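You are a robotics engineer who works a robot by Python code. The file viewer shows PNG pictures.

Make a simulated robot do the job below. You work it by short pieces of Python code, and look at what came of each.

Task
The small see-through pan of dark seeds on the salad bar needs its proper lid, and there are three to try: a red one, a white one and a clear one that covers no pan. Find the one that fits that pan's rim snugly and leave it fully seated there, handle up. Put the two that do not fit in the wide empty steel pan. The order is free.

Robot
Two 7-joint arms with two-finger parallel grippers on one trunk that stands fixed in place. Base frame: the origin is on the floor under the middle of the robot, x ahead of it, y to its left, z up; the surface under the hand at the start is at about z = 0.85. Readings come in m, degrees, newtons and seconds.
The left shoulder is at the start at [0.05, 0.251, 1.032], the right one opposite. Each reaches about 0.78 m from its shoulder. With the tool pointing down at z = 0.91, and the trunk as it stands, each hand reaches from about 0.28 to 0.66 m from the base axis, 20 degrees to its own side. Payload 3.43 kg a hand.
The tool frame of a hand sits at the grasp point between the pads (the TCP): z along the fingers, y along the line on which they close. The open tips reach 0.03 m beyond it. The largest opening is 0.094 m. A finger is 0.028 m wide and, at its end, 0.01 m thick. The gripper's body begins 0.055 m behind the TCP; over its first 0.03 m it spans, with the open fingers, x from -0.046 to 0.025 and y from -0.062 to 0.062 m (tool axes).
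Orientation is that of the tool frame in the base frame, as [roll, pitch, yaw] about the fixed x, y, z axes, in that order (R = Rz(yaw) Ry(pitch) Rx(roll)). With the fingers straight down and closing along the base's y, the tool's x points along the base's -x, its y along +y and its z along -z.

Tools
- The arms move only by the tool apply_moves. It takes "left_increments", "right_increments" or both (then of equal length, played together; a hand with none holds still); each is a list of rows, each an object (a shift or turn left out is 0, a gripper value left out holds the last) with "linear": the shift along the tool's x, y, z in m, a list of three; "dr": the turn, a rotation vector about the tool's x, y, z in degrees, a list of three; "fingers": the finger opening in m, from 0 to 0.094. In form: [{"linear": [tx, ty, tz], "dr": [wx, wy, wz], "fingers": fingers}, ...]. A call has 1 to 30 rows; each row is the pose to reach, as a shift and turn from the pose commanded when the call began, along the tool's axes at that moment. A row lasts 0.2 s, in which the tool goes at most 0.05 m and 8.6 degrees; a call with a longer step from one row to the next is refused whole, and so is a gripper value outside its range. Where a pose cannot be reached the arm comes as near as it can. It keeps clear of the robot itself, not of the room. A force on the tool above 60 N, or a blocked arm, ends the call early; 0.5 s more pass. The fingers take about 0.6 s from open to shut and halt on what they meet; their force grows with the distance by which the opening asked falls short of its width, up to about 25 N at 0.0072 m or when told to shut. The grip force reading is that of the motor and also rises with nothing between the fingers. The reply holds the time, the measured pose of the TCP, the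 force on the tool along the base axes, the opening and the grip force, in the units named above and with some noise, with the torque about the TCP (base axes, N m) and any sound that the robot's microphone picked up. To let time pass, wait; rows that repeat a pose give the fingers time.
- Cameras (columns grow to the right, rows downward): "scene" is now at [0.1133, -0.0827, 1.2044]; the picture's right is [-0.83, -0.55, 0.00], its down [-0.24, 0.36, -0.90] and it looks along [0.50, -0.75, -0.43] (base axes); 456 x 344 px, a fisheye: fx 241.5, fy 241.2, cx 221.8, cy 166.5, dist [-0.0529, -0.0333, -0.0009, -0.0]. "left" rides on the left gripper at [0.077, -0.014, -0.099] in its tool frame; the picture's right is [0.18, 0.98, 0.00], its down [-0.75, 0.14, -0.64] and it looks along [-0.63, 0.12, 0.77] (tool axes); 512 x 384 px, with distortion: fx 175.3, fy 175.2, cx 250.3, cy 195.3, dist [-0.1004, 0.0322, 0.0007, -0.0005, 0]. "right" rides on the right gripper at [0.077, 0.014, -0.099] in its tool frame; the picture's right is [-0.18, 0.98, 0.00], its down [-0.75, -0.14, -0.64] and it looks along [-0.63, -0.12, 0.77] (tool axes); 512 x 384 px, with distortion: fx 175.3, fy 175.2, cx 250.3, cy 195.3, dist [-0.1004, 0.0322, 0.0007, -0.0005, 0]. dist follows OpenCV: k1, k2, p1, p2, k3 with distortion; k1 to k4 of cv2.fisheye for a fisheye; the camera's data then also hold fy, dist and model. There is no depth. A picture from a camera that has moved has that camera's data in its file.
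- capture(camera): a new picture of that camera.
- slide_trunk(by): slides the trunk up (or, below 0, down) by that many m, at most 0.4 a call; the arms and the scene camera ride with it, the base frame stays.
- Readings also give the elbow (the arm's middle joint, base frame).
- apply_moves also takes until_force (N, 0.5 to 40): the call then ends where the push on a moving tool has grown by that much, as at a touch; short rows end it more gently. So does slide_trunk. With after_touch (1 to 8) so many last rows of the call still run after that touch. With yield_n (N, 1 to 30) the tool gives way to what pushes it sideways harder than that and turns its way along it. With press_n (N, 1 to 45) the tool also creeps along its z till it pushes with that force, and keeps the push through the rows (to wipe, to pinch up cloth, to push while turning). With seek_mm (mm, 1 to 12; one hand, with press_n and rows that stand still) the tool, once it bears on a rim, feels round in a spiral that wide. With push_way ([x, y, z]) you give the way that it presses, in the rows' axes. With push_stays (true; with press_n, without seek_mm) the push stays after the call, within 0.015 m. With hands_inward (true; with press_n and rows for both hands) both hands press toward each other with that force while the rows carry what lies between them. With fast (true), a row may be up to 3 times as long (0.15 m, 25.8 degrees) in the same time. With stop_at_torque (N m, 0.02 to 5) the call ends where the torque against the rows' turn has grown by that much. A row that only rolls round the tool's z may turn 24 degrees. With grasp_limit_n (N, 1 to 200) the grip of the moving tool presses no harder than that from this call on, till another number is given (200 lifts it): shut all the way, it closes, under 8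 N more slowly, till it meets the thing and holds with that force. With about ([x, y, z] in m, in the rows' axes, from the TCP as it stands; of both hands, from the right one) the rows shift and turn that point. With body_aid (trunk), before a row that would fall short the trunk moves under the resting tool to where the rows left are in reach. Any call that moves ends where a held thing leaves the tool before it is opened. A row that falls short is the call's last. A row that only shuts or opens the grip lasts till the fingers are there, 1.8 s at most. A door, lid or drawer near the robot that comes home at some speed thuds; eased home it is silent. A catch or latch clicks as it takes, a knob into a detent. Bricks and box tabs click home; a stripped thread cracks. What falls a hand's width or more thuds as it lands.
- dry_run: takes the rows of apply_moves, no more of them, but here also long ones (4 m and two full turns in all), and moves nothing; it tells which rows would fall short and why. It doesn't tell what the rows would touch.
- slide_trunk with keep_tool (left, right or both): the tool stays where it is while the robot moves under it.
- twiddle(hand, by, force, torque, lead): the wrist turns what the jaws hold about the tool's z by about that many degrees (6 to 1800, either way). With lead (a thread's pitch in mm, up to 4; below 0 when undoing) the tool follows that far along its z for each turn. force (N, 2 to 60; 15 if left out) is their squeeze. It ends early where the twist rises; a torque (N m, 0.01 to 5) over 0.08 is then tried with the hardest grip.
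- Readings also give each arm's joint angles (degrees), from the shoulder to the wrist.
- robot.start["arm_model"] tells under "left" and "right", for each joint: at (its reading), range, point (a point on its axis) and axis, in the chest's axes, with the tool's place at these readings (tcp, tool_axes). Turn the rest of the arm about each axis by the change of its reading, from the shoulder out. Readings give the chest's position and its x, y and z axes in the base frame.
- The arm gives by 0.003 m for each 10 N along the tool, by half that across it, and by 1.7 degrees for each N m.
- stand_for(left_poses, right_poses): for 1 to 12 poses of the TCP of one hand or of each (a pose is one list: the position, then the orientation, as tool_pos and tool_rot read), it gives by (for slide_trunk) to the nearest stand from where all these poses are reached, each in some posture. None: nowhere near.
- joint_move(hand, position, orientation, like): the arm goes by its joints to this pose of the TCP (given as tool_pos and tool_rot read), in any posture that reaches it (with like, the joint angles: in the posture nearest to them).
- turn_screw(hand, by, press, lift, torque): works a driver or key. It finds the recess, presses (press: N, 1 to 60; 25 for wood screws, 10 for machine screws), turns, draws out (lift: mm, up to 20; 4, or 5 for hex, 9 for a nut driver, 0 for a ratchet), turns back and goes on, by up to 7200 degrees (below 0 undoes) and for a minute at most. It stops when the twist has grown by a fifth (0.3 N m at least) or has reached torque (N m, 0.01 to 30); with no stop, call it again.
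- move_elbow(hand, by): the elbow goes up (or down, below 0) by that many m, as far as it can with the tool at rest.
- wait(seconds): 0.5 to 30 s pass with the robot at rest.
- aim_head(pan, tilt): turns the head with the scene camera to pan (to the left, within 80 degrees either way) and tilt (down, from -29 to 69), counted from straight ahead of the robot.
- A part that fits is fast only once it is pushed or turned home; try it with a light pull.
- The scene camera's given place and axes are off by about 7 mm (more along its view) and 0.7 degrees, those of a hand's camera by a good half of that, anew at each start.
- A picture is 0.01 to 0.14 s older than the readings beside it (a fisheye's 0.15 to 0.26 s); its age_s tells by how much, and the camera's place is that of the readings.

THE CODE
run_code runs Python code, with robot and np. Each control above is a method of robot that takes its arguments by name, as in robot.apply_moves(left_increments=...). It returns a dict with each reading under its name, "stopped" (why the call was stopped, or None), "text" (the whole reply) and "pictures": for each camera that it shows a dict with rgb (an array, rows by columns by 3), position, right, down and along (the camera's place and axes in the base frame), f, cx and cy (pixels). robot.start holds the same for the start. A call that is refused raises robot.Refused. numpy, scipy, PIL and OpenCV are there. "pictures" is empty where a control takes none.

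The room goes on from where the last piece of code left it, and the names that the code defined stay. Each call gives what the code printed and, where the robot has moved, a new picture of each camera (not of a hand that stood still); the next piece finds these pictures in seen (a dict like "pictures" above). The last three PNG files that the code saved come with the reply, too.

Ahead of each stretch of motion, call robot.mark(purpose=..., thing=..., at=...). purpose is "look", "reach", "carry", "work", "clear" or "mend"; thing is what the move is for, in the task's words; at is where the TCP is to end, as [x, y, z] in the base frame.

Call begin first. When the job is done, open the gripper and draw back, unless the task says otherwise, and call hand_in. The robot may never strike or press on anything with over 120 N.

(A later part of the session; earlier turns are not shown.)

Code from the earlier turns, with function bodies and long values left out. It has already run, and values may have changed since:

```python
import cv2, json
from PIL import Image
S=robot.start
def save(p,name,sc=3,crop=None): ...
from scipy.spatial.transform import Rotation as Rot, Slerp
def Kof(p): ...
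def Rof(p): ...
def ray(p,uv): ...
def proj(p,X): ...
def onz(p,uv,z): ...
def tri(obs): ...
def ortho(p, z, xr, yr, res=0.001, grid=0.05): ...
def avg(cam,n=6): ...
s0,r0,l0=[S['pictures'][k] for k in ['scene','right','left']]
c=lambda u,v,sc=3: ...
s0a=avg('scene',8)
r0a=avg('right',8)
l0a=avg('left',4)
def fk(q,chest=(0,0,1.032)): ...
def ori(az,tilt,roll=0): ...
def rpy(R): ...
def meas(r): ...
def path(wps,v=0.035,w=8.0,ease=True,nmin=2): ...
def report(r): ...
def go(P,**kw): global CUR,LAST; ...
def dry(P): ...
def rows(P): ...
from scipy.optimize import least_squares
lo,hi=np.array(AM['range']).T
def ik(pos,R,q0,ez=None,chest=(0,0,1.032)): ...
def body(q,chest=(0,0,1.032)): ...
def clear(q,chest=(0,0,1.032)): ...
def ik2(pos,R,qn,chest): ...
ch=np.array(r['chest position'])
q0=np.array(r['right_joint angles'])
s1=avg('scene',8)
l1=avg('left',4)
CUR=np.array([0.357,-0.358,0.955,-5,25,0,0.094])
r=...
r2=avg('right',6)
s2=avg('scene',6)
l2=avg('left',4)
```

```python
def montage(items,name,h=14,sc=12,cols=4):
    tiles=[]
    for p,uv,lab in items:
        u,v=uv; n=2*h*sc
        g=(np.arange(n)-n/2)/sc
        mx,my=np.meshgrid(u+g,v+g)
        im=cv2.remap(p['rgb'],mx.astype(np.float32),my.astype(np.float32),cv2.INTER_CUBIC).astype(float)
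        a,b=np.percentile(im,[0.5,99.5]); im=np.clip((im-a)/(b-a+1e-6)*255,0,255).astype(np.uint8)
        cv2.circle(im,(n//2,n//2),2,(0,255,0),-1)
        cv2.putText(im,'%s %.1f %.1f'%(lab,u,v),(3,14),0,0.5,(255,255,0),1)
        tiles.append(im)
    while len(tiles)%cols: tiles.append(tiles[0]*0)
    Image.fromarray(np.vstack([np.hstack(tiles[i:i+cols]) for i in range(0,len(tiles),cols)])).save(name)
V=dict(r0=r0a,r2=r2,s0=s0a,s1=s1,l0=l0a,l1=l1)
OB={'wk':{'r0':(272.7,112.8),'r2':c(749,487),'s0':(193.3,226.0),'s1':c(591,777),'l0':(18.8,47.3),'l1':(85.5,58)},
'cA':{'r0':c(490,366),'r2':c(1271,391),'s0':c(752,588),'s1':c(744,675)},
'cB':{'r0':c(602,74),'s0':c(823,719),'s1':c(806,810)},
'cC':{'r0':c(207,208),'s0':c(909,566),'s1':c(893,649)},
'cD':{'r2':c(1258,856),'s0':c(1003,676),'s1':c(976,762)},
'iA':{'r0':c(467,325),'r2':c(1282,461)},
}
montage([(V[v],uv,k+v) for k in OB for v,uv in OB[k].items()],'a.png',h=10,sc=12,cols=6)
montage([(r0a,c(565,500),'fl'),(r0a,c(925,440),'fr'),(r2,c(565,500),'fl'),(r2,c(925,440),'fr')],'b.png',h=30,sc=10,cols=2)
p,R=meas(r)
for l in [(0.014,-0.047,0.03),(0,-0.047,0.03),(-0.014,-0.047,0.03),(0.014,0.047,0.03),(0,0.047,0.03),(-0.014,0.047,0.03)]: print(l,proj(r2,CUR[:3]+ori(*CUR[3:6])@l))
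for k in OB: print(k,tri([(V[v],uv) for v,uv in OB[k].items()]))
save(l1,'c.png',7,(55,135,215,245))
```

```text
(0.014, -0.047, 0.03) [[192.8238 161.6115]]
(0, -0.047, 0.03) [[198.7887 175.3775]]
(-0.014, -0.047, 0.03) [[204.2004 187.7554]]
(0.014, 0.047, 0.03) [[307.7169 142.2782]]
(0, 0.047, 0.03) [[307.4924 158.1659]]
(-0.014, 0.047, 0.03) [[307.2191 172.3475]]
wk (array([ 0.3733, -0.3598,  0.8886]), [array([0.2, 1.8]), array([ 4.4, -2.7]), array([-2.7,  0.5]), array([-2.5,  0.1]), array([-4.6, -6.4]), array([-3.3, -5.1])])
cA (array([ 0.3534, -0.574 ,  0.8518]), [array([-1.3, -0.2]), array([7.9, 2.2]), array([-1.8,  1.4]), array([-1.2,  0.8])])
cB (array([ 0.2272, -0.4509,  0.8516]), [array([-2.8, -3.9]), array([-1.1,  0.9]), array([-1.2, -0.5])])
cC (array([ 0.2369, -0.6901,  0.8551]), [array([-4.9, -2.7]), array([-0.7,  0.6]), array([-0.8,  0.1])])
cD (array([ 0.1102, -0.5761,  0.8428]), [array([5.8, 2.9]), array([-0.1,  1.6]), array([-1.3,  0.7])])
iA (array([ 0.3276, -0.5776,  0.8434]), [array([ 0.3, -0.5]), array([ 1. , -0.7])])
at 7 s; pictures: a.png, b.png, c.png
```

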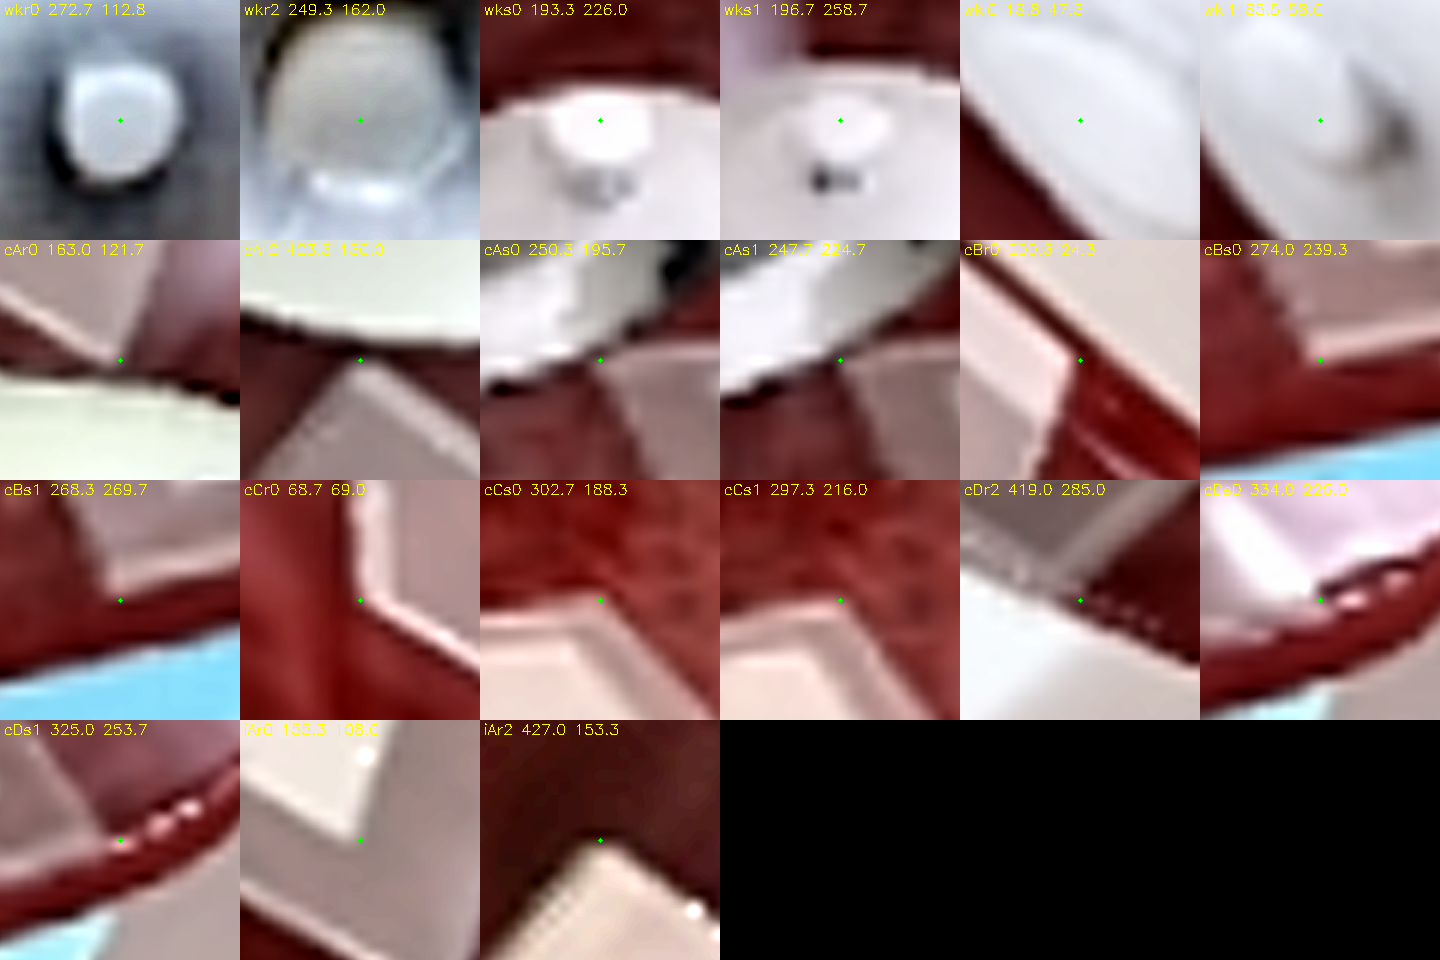

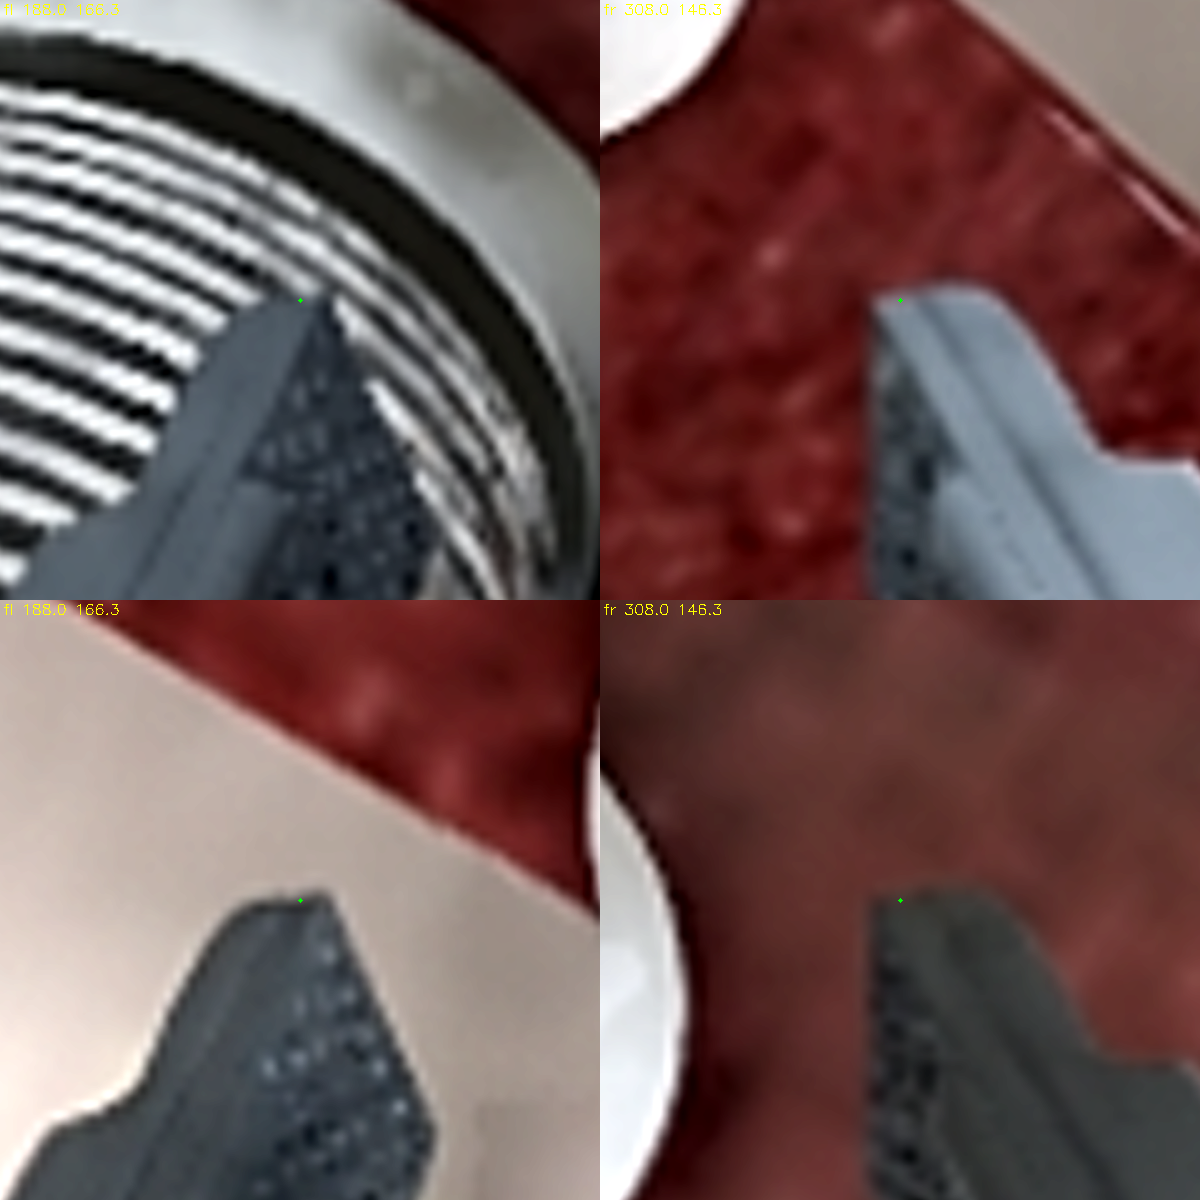

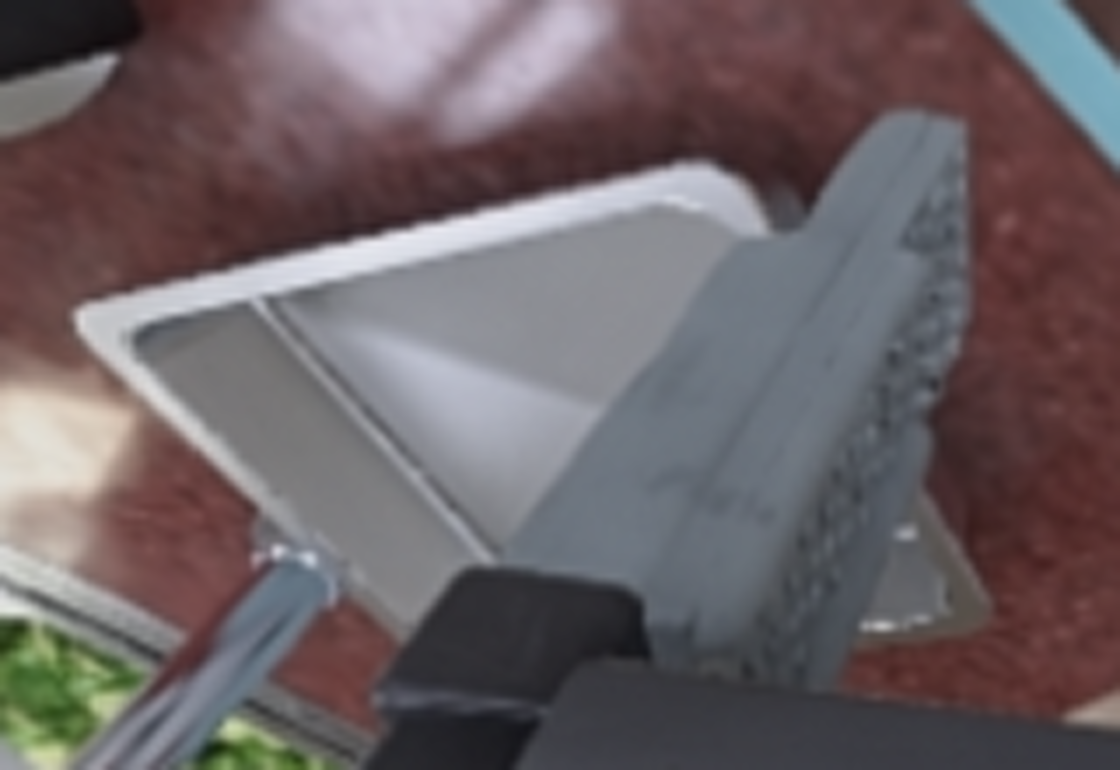

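```python
from scipy.ndimage import map_coordinates, gaussian_filter
def corr(p,d):
    R=Rof(p);q=dict(p);q['position']=p['position']+R@d[:3];R2=R@Rot.from_rotvec(d[3:6]).as_matrix()
    q['right'],q['down'],q['along']=R2.T;return q
def outline(p,seed,chan=1,rmax=70,n=36):
    g=p['rgb'][...,chan].astype(float);red=p['rgb'][...,0].astype(float);out=[]
    for a in np.linspace(0,2*np.pi,n,endpoint=False):
        rs=np.arange(0,rmax,0.1);u=seed[0]+rs*np.cos(a);v=seed[1]+rs*np.sin(a)
        G=map_coordinates(g,[v,u],order=1);Rr=map_coordinates(red,[v,u],order=1)
        k=np.where(Rr>1.25*G+3)[0]
        if not len(k) or k[0]<30: continue
        k=k[0];a0=max(k-35,0);d=-np.gradient(gaussian_filter(G,5))[a0:k+15];j=a0+np.argmax(d)
        if u[j]>2 and v[j]>2: out.append((u[j],v[j]))
    return np.array(out)
WL={'r0':outline(r0a,(271,107)),'r2':outline(r2,(252,157),rmax=42),'s0':outline(s0a,(194,238)),'s1':outline(s1,(198,268)),'l0':outline(l0a,(40,42)),'l1':outline(l1,(93,53))}
OB={'wk':{'r0':(272.8,113.0),'r2':(249.3,161.5),'s0':(193.3,226.3),'s1':(197.0,258.9),'l0':(18.5,47.2),'l1':(84.0,55.5)},
'cA':{'r0':(162.8,121.7),'r2':(423.6,130.4),'s0':(250.3,195.7),'s1':(247.7,224.7)},
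'cB':{'r0':(199.9,24.3),'s0':(274,238.9),'s1':(267.8,269.0)},
'cC':{'r0':(69.3,68.7),'s0':(302.7,188.4),'s1':(297.3,216.2)},
'cD':{'r2':(417.3,285),'s0':(334,225.2),'s1':(324.6,253.7)},
'iA':{'r0':(155.0,108),'r2':(427,153.5)},
'wheel':{'r0':c(1295,437),'r2':c(126,287)}}
OB.pop('wheel')
# hand camera in the tool frame, as given
def in_tool(p,pos,R):
    q=dict(p);q['position']=R.T@(p['position']-pos)
    for k in ['right','down','along']: q[k]=R.T@p[k]
    return q
RT=in_tool(r2,*meas(r));print(RT['position'],RT['along'],in_tool(r0a,*meas(S))['position'],in_tool(r0a,*meas(S))['along'])
FO=np.array([(190.8,165.4),(201.8,189.5),(305.2,146.1),(305,174.2)])
keys=list(OB)
def ba(x):
    D={'r':x[0:6],'s':x[6:12],'l':x[12:18]};cx,cy,cz,rad,fw,fz=x[18:24];X=x[24:].reshape(-1,3)
    C={v:corr(V[v],D[v[0]]) for v in V};e=[]
    for k,Xk in zip(keys,X):
        for v,uv in OB[k].items(): e+=list((proj(C[v],Xk)[0]-uv)/0.6)
    for v,uv in WL.items():
        Pp=onz(C[v],uv,cz);e+=list((np.hypot(Pp[:,0]-cx,Pp[:,1]-cy)-rad)/0.002)
    e+=list((X[0,:2]-[cx,cy])/0.0005)
    e+=list((X[1:5,2]-X[1:5,2].mean())/0.0005)
    e+=list(((proj(corr(RT,D['r']),[(fw,-.047,fz),(-fw,-.047,fz),(fw,.047,fz),(-fw,.047,fz)])-FO)/0.7).ravel())
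    e+=[(fw-0.0135)/0.001,(fz-0.03)/0.001]
    for k,sg in [('r',.55),('s',1),('l',.55)]: e+=list(D[k][:3]/(0.005*sg))+list(D[k][3:]/(0.009*sg))
    return np.array(e)
x0=np.r_[np.zeros(18),0.373,-0.36,0.855,0.044,0.0135,0.03,np.ravel([tri([(V[v],uv) for v,uv in OB[k].items()])[0] for k in keys])]
so=least_squares(ba,x0,loss='soft_l1',x_scale=0.001);x=so.x
D={'r':x[0:6],'s':x[6:12],'l':x[12:18]}
print(D,x[18:24],dict(zip(keys,x[24:].reshape(-1,3))),np.sqrt(np.mean(so.fun**2)),np.abs(so.fun).max())
print(np.sqrt(np.diag(np.linalg.inv(so.jac.T@so.jac)))[18:30])
C={v:corr(V[v],D[v[0]]) for v in V}
print('steel C',tri([(C['s0'],(25+1128/9-.5,135+185/9-.5)),(C['s1'],c(463,548)),(C['l1'],(55+73/7-.5,135+315/7-.5)),(C['l0'],c(90,608))]))
print('steel A',tri([(C['s0'],(25+98/9-.5,135+535/9-.5)),(C['s1'],c(140,663)),(C['l1'],(55+985/7-.5,135+620/7-.5))]))
Image.fromarray(np.hstack([ortho(C[v],0.915,(0.5,1.0),(-0.6,-0.08),0.0008) for v in ['s1','l1']])).save('a.png')
```

```text
[ 0.0749  0.0133 -0.0983] [-0.6325 -0.117   0.7656] [ 0.0784  0.0144 -0.1   ] [-0.6299 -0.1196  0.7674]
{'r': array([ 0.0011, -0.0038, -0.0008, -0.0137,  0.0042,  0.0024]), 's': array([-0.0088,  0.0042,  0.0105, -0.0072, -0.0003, -0.0068]), 'l': array([ 0.0008, -0.0019, -0.002 , -0.0009,  0.0016,  0.0097])} [ 0.3735 -0.357   0.8555  0.0437  0.0132  0.029 ] {'wk': array([ 0.3729, -0.3569,  0.8858]), 'cA': array([ 0.3572, -0.571 ,  0.8481]), 'cB': array([ 0.2336, -0.447 ,  0.8482]), 'cC': array([ 0.2427, -0.6854,  0.8482]), 'cD': array([ 0.1198, -0.5656,  0.848 ]), 'iA': array([ 0.329 , -0.571 ,  0.8528])} 2.180093698551182 22.75294515188407
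[0.0006 0.0004 0.0024 0.0003 0.0004 0.0014 0.0007 0.0005 0.0024 0.0011 0.002  0.0028]
steel C (array([ 0.6873, -0.522 ,  0.9051]), [array([ 0.4, -0.7]), array([-0.1, -0.5]), array([1.7, 0.1]), array([-0.1, -0.8])])
steel A (array([ 0.8271, -0.1383,  0.8895]), [array([ 0.6, -0.6]), array([ 0.2, -0.7]), array([ 1.4, -0.5])])
at 7 s; pictures: a.png
```

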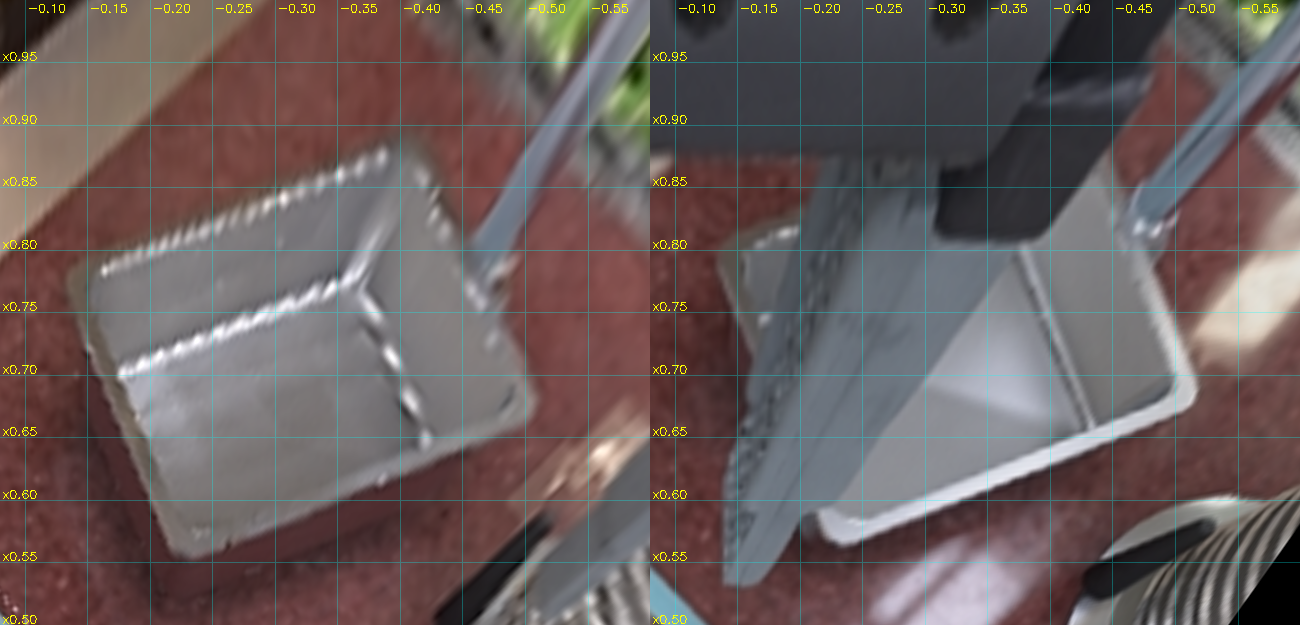

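```python
for i in range(4):
    rr=robot.capture(camera='right');p=rr['pictures']['right'];print(p['position'],p['along'],p['right'],rr.get('right_tool_pos'))
print(rr['text'])
print(CUR[:3]+ori(*CUR[3:6])@[0.077,0.014,-0.099], r2['position'],seen['right']['position'] if 'right' in seen else None, r0['position'],r0a['position'],s0['position'],s1['position'],s2['position'],l0['position'],l1['position'],l2['position'])
print(so.fun[:42].round(1))
for v,uv in WL.items():
    Pp=onz(C[v],uv,x[20]);print(v,((np.hypot(Pp[:,0]-x[18],Pp[:,1]-x[19])-x[21])*1000).round(1))
print(so.fun[-34:].round(1))
```

```text
[ 0.3822 -0.3735  1.076 ] [-0.2371  0.1391 -0.9614] [-0.249  -0.9653 -0.0782] None
[ 0.3822 -0.3735  1.076 ] [-0.2371  0.1391 -0.9614] [-0.249  -0.9653 -0.0782] None
[ 0.3822 -0.3735  1.076 ] [-0.2371  0.1391 -0.9614] [-0.249  -0.9653 -0.0782] None
[ 0.3822 -0.3735  1.076 ] [-0.2371  0.1391 -0.9614] [-0.249  -0.9653 -0.0782] None
taken
[ 0.3836 -0.3744  1.0773] [ 0.3822 -0.3735  1.076 ] [ 0.3822 -0.3735  1.076 ] [ 0.2855 -0.3824  1.2015] [ 0.2855 -0.3824  1.2015] [ 0.1133 -0.0827  1.2044] [ 0.1134 -0.0827  1.3041] [ 0.1134 -0.0827  1.3045] [ 0.3259 -0.0342  1.21  ] [ 0.324  -0.0346  1.3096] [ 0.3239 -0.0335  1.3107]
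[ 0.   0.3  0.4 -0.3 -0.  -0.8 -0.9 -0.4  1.1 -1.1 -0.7  1.2 -0.   0.3 -0.1  0.2 -0.   0.   0.2 -0.5 -0.3  0.  -0.1  1.1 -0.2 -0.3  0.   0.4  0.8  0.8  0.1
  0.  -0.5  0.2  1.4 -1.  -0.9 -1.  -0.1  0.2 -0.1  0.1]
r0 [-0.6 -0.3 -0.5 -0.3 -0.5 -0.2 -0.5 -0.4 -0.2 -0.3  0.1  0.1  0.1  0.7  0.3  0.5  0.1  0.3  0.1  0.5  0.   0.1 -0.2 -0.4  0.  -0.1 -0.3 -0.1 -0.6]
r2 [-0.4 -0.8 -0.6 -0.8 -0.7 -0.6 -0.6 -1.1 -0.3  0.1 -0.3 -0.2 -0.1 -0.1 -0.2  0.   0.3 -0.2  0.2 -0.1  0.1  0.1 -0.1 -0.2 -0.4 -0.3 -0.7]
s0 [-1.5 -0.9 13.5 -1.  -0.5 -0.7 -0.1  0.8  0.3 -0.1  1.1 -0.  -0.4 -0.4 -0.5 -0.5 -0.4  0.2 -0.6  0.3  0.2 -0.4  1.3  0.2  0.8 -0.8  1.2  0.6  0.2  1.  -0.4
  1.5  0.6 -0.2 -1.  -1.2]
s1 [-0.5 -0.   3.   0.9 -0.   0.6  0.5  0.4  1.2  1.2  1.2  0.6  0.3  0.1 -0.1 -0.6 -0.5 -0.6 -0.9 -0.8 -1.2 -0.7  1.1 30.2 41.5 45.5  0.1 -0.5 -0.7 -0.1 -0.9
 -0.5  0.1 -0.5 -0.2  0. ]
l0 [ 1.   1.   1.3  1.4  1.7  1.3  1.2  0.2  0.6  0.4 -0.1 -0.1 -0.  -0.2 -0.5 -0.5 -0.9 -1.  -1.5 -1.6 -1.3 -0.8 -0.3 -0.4 -0.4 -0.1 -0.   0.3  0.6  0.6  0.6]
l1 [-0.3 -0.2 -0.8 -1.  -1.2 -0.8 -1.  -0.5  0.2  0.2  0.1  0.2 -0.1  0.3  0.5  0.5  0.4  0.6  0.5  0.7  0.8 -0.   0.   0.   0.   0.4 -0.1  0.3  0.4  0.1 -0.
 -0.   0.3  0.1 -0.  -0. ]
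[-1.   0.1 -0.   0.1  0.1 -0.2 -0.7 -0.2 -0.4 -0.   0.1 -0.5 -0.1 -0.7 -0.3 -1.   0.4 -1.4 -0.3 -2.8  0.8  0.5 -1.8  0.8  2.1 -0.8 -0.  -0.8  0.3 -0.7 -0.7
 -0.2  0.3  2. ]
at 7 s; pictures: none, as the robot has not moved
```

```python
RT=dict(r2);a,b=in_tool(r2,*meas(r)),in_tool(r0a,*meas(S))
RT['position']=np.array([0.077,0.014,-0.099])
for k in ['right','down','along']: RT[k]=(a[k]+b[k])/2
def at_tool(p,pos,R):
    q=dict(p);q['position']=pos+R@RT['position']
    for k in ['right','down','along']: q[k]=R@RT[k]
    q['tool']=(pos,R);return q
def best_pose(r):
    p,R=meas(r);return (p+CUR[:3])/2,Rot.from_matrix([R,ori(*CUR[3:6])]).mean().as_matrix()
V['r0']=at_tool(r0a,np.array([0.3642,-0.3967,1.102]),Rot.from_matrix([meas(S)[1],ori(0,0,-180)]).mean().as_matrix())
V['r2']=at_tool(r2,*best_pose(r))
for v in WL:
    Pp=onz(C[v],WL[v],x[20]);WL[v]=WL[v][np.abs(np.hypot(Pp[:,0]-x[18],Pp[:,1]-x[19])-x[21])<0.0025]
so=least_squares(ba,x,loss='soft_l1',x_scale=0.001);x=so.x
D={'r':x[0:6],'s':x[6:12],'l':x[12:18]};C={v:corr(V[v],D[v[0]]) for v in V}
print(D,x[18:24],dict(zip(keys,x[24:].reshape(-1,3))),np.sqrt(np.mean(so.fun**2)),np.abs(so.fun).max())
print('steel C',tri([(C['s0'],(25+1128/9-.5,135+185/9-.5)),(C['s1'],c(463,548)),(C['l1'],(55+73/7-.5,135+315/7-.5)),(C['l0'],c(90,608))]))
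Image.fromarray(np.hstack([ortho(C[v],0.905,(0.5,1.0),(-0.6,-0.08),0.0008) for v in ['s1','l1']])).save('a.png')
def overlay(p,curves,crop,sc):
    im=cv2.resize(np.ascontiguousarray(p['rgb'][crop[1]:crop[3],crop[0]:crop[2]]),None,fx=sc,fy=sc,interpolation=cv2.INTER_CUBIC)
    for X,col in curves:
        uv=(proj(p,X)-crop[:2]+.5)*sc-.5
        for q in uv: cv2.circle(im,(int(round(q[0])),int(round(q[1]))),1,col,-1)
    return im
def circ(cx,cy,z,r,n=40):
    a=np.linspace(0,2*np.pi,n,endpoint=False);return np.c_[cx+r*np.cos(a),cy+r*np.sin(a),np.full(n,z)]
wk=x[24:27].copy()
cv=[(circ(x[18],x[19],x[20],x[21]),(0,255,0)),(circ(x[18],x[19],wk[2],0.009,24),(0,0,255)),(circ(x[18],x[19],wk[2]-0.015,0.005,16),(255,0,0))]
Image.fromarray(np.hstack([overlay(C['s0'],cv,(170,212,220,262),12),overlay(C['l0'],cv,(0,20,60,80),10)])).save('b.png')
```

```text
{'r': array([ 0.0011, -0.0012,  0.0009, -0.0039,  0.0037,  0.0012]), 's': array([-0.0077,  0.0056,  0.011 , -0.0039, -0.0027, -0.0033]), 'l': array([ 0.0002, -0.0016, -0.0017, -0.0013,  0.0022,  0.0089])} [ 0.3746 -0.3573  0.8555  0.0436  0.0132  0.0294] {'wk': array([ 0.374 , -0.3573,  0.8859]), 'cA': array([ 0.3583, -0.5715,  0.8479]), 'cB': array([ 0.235 , -0.4475,  0.8479]), 'cC': array([ 0.2444, -0.6857,  0.8479]), 'cD': array([ 0.1222, -0.5642,  0.8477]), 'iA': array([ 0.3302, -0.5697,  0.8547])} 0.4307810888539049 2.205852973466199
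steel C (array([ 0.6882, -0.5219,  0.9063]), [array([ 0.3, -0.5]), array([-0. , -0.2]), array([1.5, 0.2]), array([-0.5, -0.5])])
at 7 s; pictures: a.png, b.png
```

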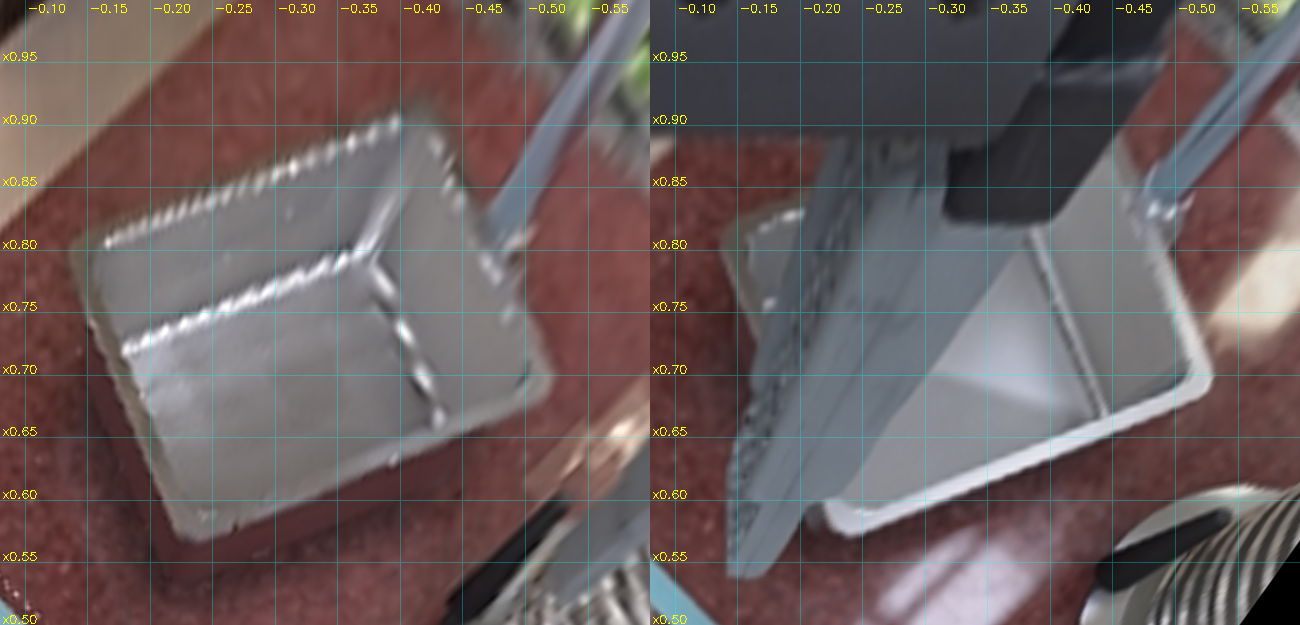

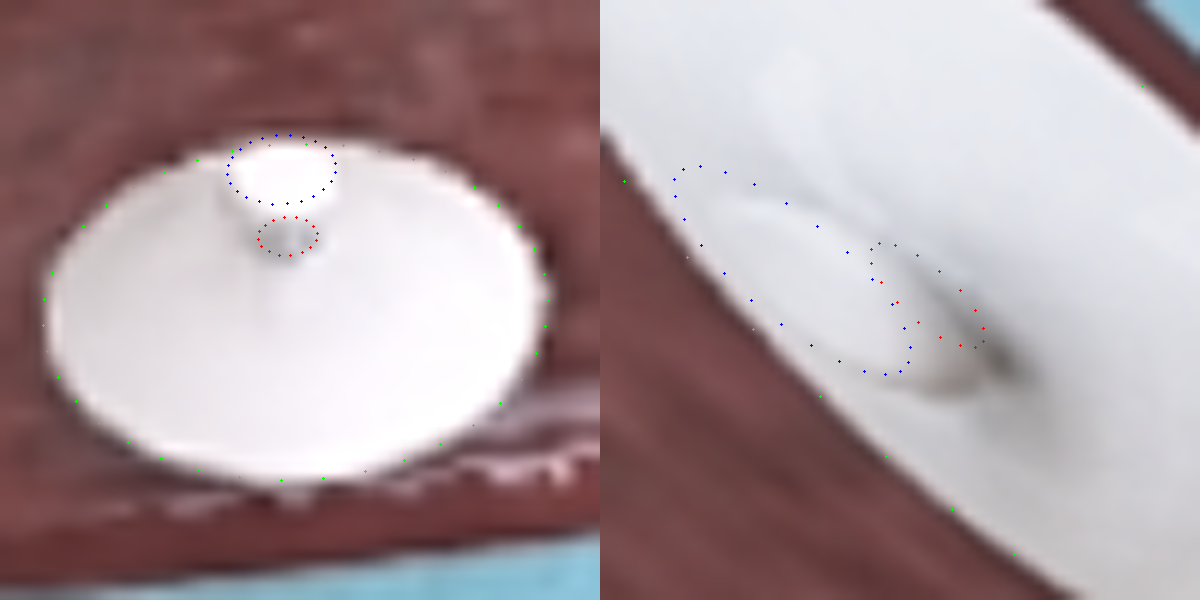

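```python
G=[0.3658,-0.3565,0.9035]
robot.mark(purpose="reach",thing="white lid",at=G)
P=path([G+[-5,25,0,0.036]],v=0.02)
P=np.vstack([P,[G+[-5,25,0,0.0]]])
r=go(P)
r3=at_tool(avg('right',3),*best_pose(r));save(r3,'a.png',5,(150,60,350,260))
```

```text
t 8.6 stopped None pos [ 0.3659 -0.3568  0.905 ] err [ 0.0001 -0.0003  0.0015] rot err [ 0.17 -0.12  0.18]
 F [0.8, 0.0, 3.5] M [0.14, 0.09, 0.0] w 0.0184 gf 25.1 q [-2.7, 67.2, -0.4, 135.0, -126.8, 86.1, 45.6] elbow [0.0622, -0.5271, 1.018] chest [0.0001, -0.0, 1.1317]
at 9 s; pictures: scene, right, a.png
```

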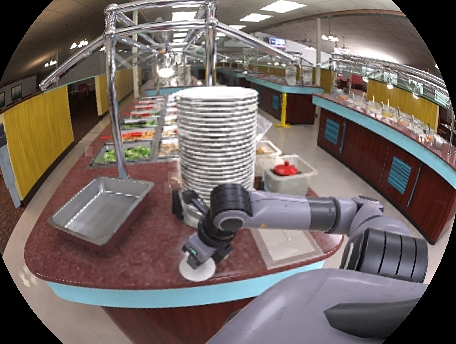

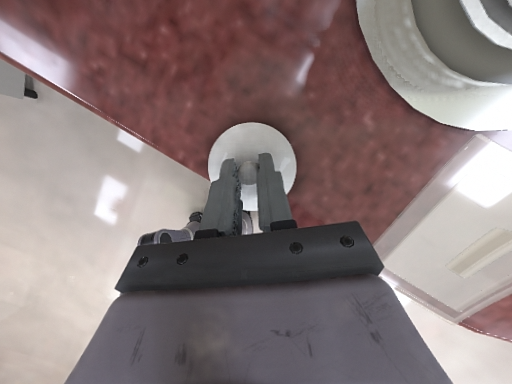

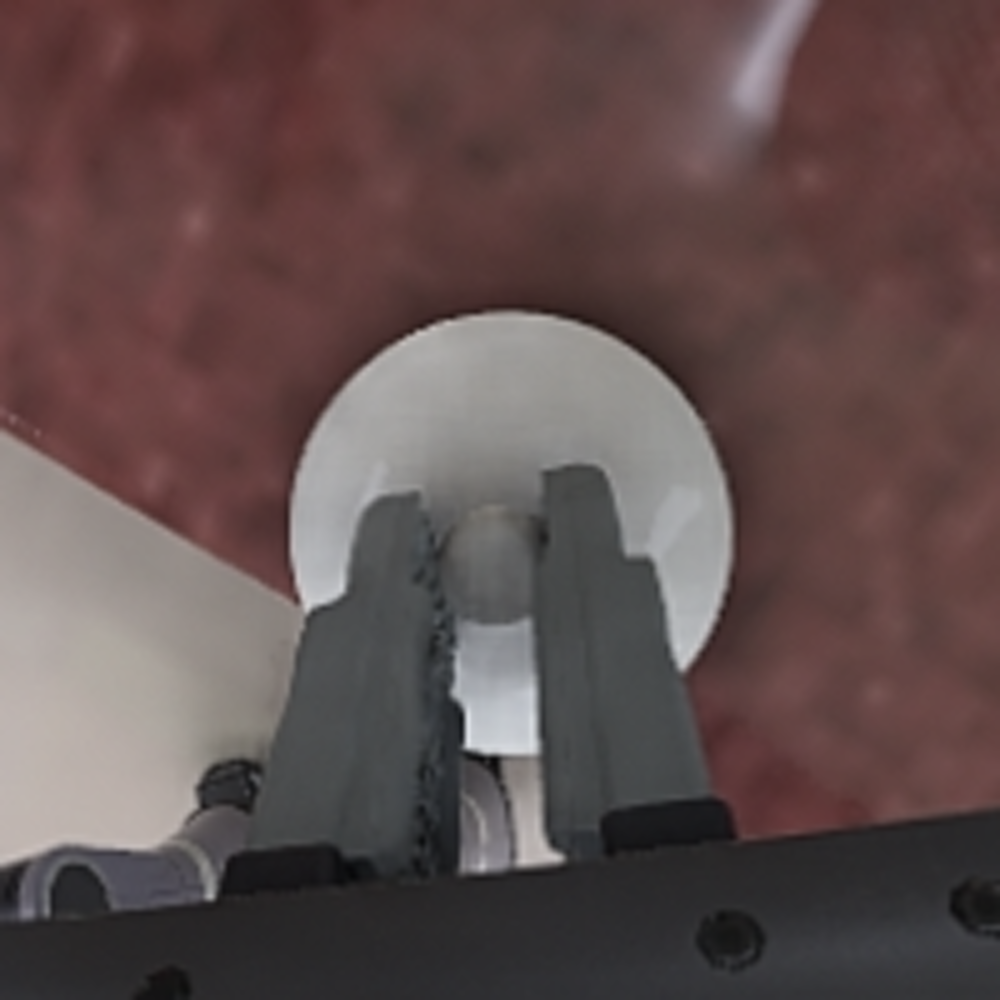

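```python
P=path([[0.375,-0.354,0.955,-5,25,0,0],[0.47,-0.33,1.0,-4,25,0,0],[0.655,-0.28,0.995,-2,25,0,0],[0.682,-0.273,0.935,-2,25,0,0]],v=0.035)
t=robot.dry_run(right_increments=rows(np.vstack([P,[0.682,-0.273,0.90,-2,25,0,0]])))['text'];print(len(P),t)
if 'every row' in t:
    robot.mark(purpose="carry",thing="white lid",at=[0.682,-0.273,0.906])
    r=go(P)
    r4=at_tool(avg('right',4),*best_pose(r));s4=avg('scene',4);save(r4,'a.png',3);save(s4,'b.png',7,(30,130,200,270))
```

```text
14 every row is in reach
t 11.8 stopped None pos [ 0.6813 -0.2758  0.9356] err [-0.0007 -0.0028  0.0006] rot err [ 0.01  0.2  -0.  ]
 F [0.6, -0.4, -0.4] M [0.01, 0.01, 0.0] w 0.0184 gf 25.1 q [72.1, 19.5, -47.5, 46.9, -135.8, 78.9, 18.6] elbow [0.3257, -0.3379, 1.0557] chest [0.0003, 0.0012, 1.1329]
at 12 s; pictures: scene, right, a.png, b.png
```

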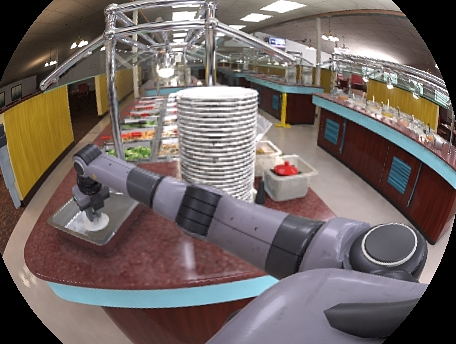

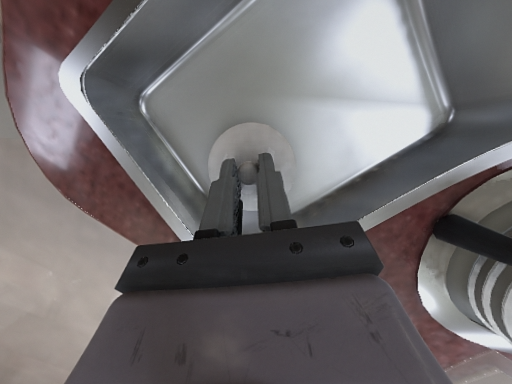

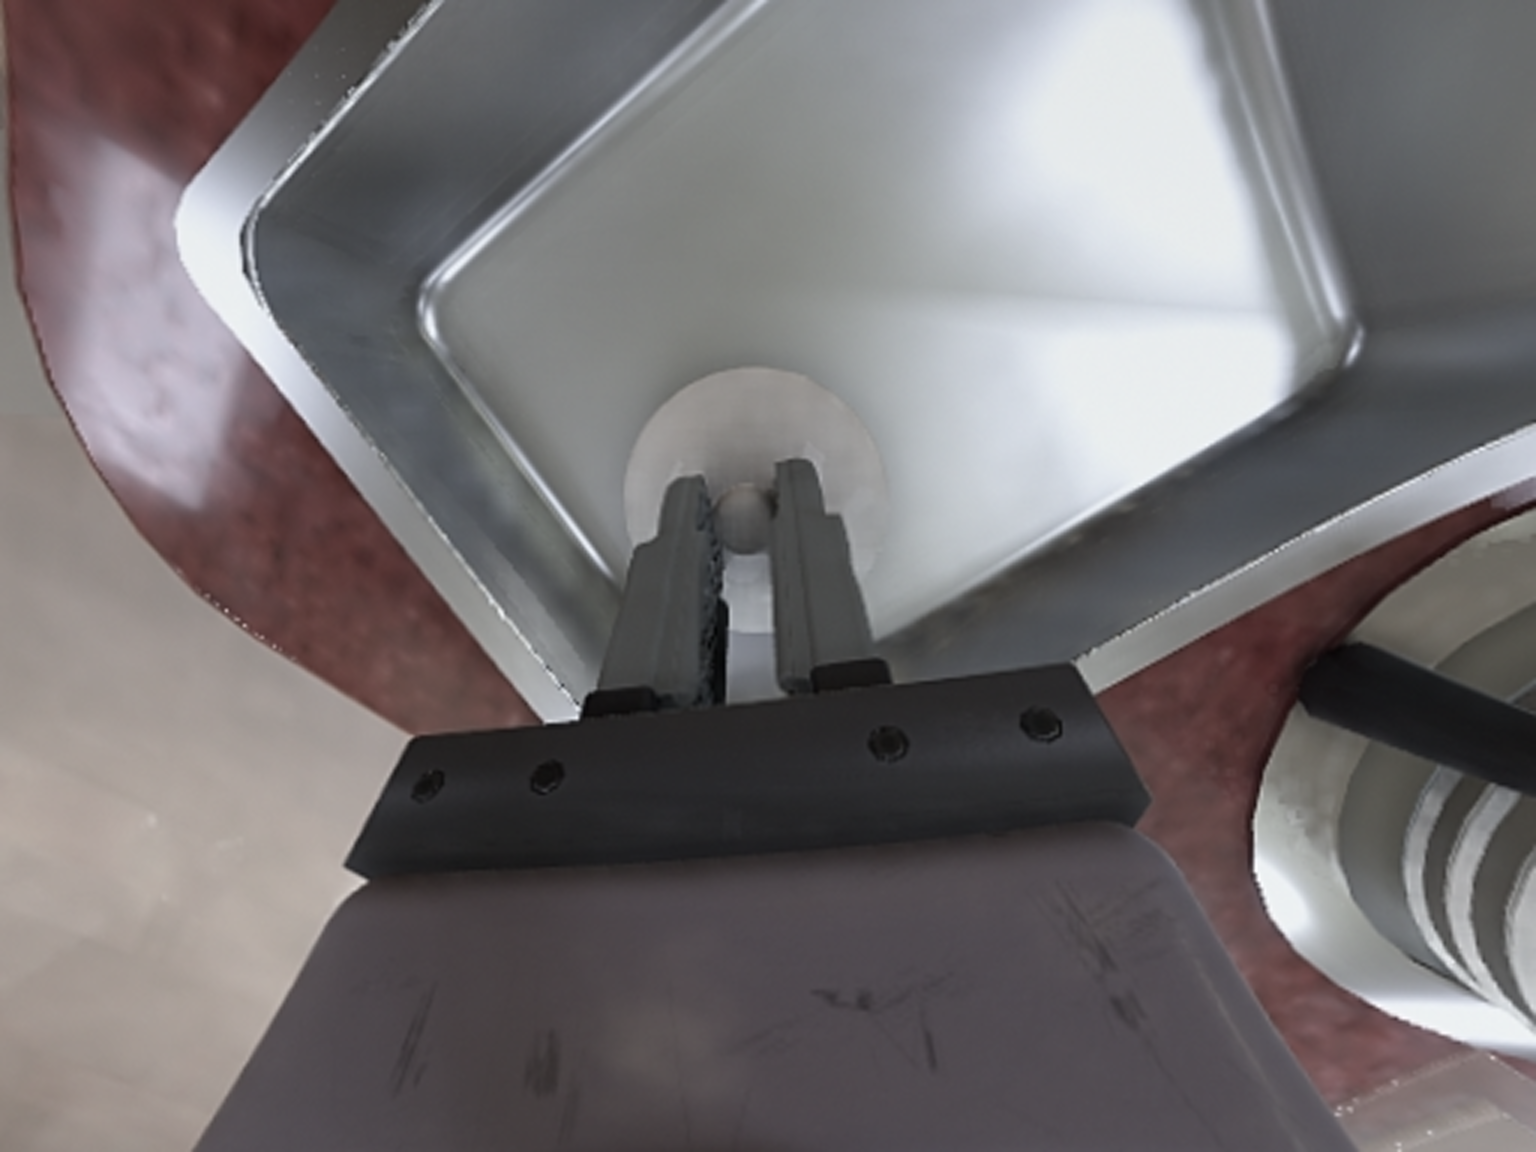

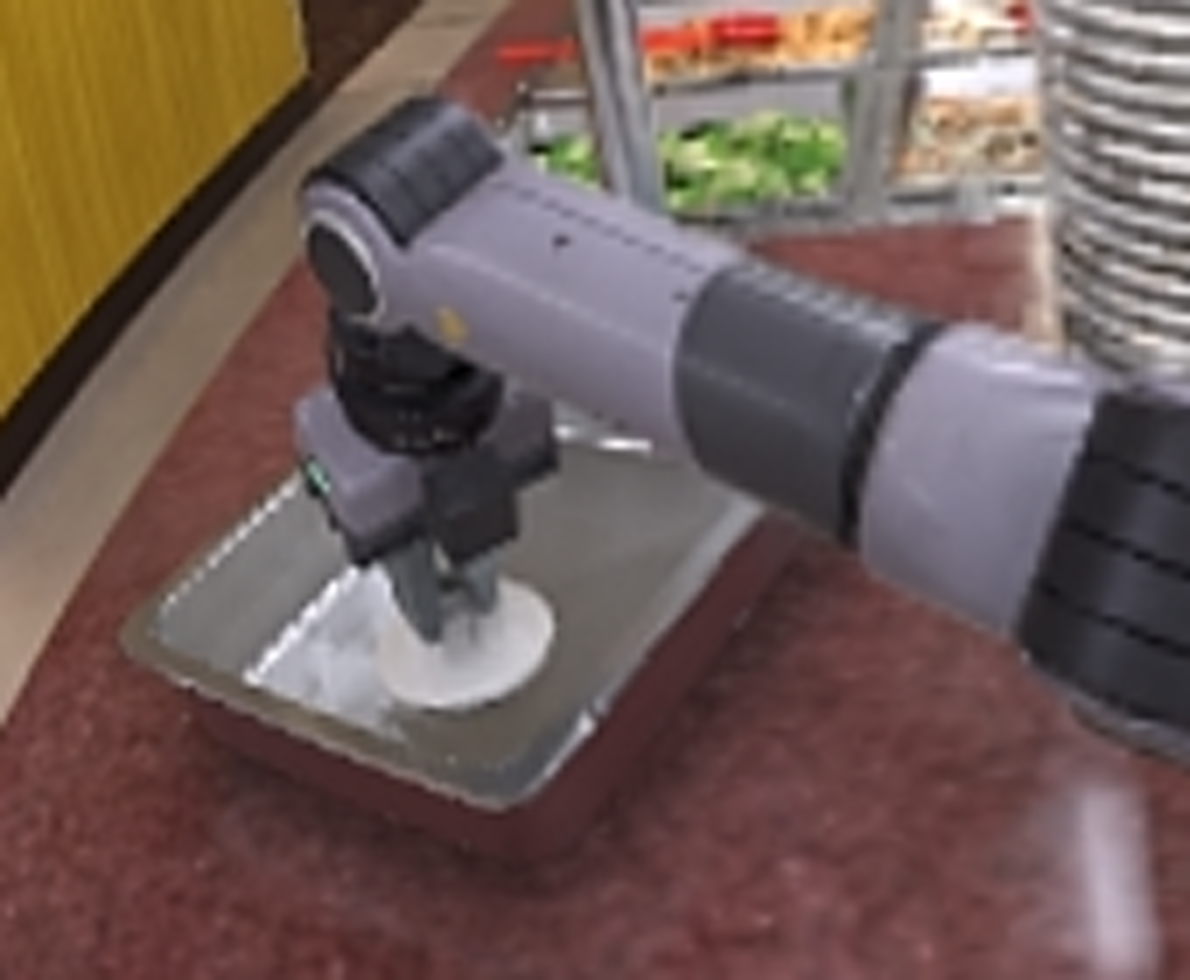

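```python
c4=corr(r4,D['r'])
Image.fromarray(np.hstack([ortho(c4,z,(0.5,0.95),(-0.58,-0.08),0.0007) for z in [0.849,0.906]])).save('a.png')
print(onz(c4,[c(440,305),c(610,560),c(890,625),c(1320,345)],0.849))
```

```text
[[ 0.7906 -0.1668  0.849 ]
 [ 0.6782 -0.2079  0.849 ]
 [ 0.6296 -0.3168  0.849 ]
 [ 0.7079 -0.4855  0.849 ]]
at 12 s; pictures: a.png
```

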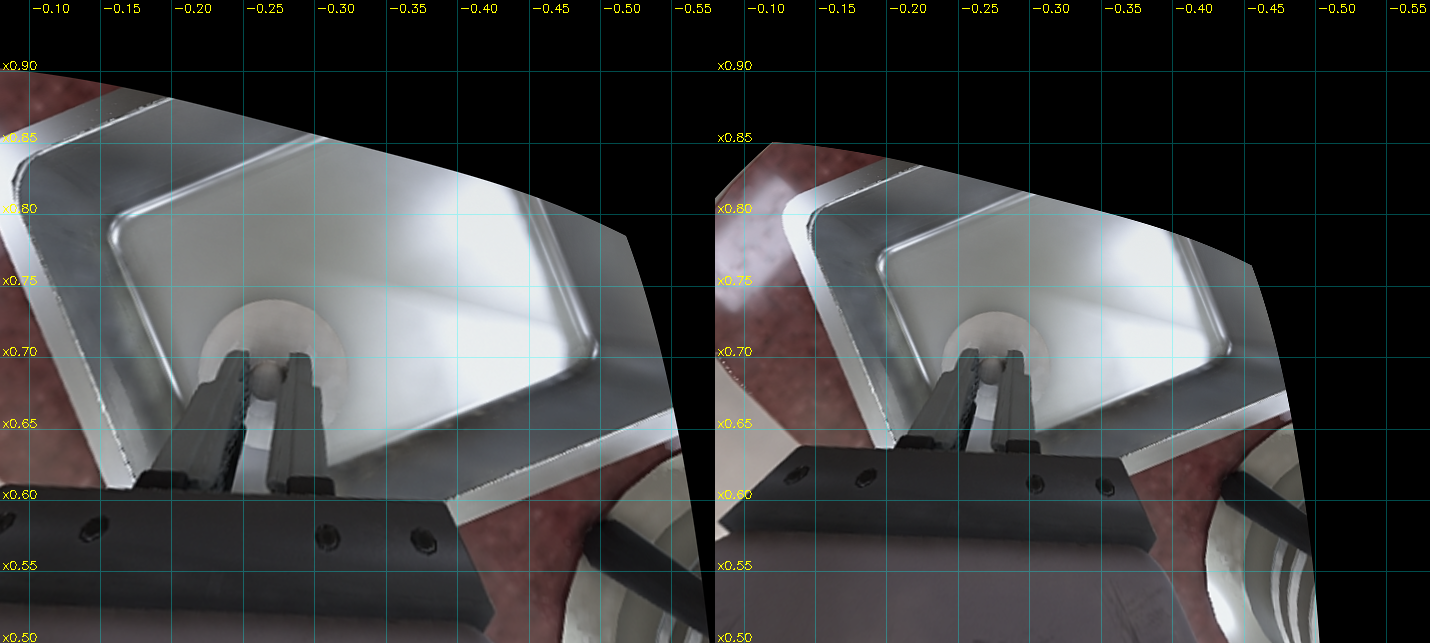

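```python
robot.mark(purpose="carry",thing="white lid",at=[0.682,-0.264,0.906])
P=np.array([[0.682,-0.268,0.926,-2,25,0,0],[0.682,-0.264,0.917,-2,25,0,0]]+[[0.682,-0.264,z,-2,25,0,0] for z in np.arange(0.913,0.895,-0.003)])
r=go(P,until_force=2.5);print(r['text'])
```

```text
t 14.0 stopped stopped in row 6 (right hand): the force on the tool changed by as much as was asked; the commanded pose now lies on the row's line, as far along as the tool got pos [ 0.6824 -0.263   0.9096] err [0.0004 0.001  0.0146] rot err [ 0.1   0.3  -0.06]
 F [-0.2, 0.4, 0.3] M [0.03, 0.04, -0.02] w 0.0184 gf 25.1 q [70.0, 18.3, -48.4, 45.8, -136.4, 76.0, 19.6] elbow [0.3223, -0.3299, 1.0462] chest [0.0002, 0.0012, 1.1329]
t: 14.0
left_tool_pos: [0.4035, -0.0187, 1.2117]
left_tool_rot: [-179.9, 0.1, -179.9]
left_force: [-1.1, 0.2, -0.7]
left_moment: [-0.01, 0.02, -0.01]
left_grip_width: 0.0941
left_grasp_force: 0.0
left_joint angles: [122.3, -0.7, -81.6, 63.2, -63.2, 110.2, -108.7]
left_elbow: [0.2996, 0.226, 1.2914]
right_tool_pos: [0.6824, -0.263, 0.9096]
right_tool_rot: [-179.9, -24.7, -2.1]
right_force: [-0.2, 0.4, 0.3]
right_moment: [0.03, 0.04, -0.02]
right_grip_width: 0.0184
right_grasp_force: 25.1
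right_joint angles: [70.0, 18.3, -48.4, 45.8, -136.4, 76.0, 19.6]
right_elbow: [0.3223, -0.3299, 1.0462]
right joints allow a turn about the tool's z of: [160.0, -200.0]
trunk travel left (down, up): [-0.348, 0.084]
chest position: [0.0002, 0.0012, 1.1329]
chest axes: [[1.0, 0.0, 0.0001], [0.0, 1.0, 0.0], [-0.0001, 0.0, 1.0]]
head pan, tilt: [-56.4, 25.7]
stopped in row 6 (right hand): the force on the tool changed by as much as was asked; the commanded pose now lies on the row's line, as far along as the tool got
at 14 s; pictures: scene, right
```

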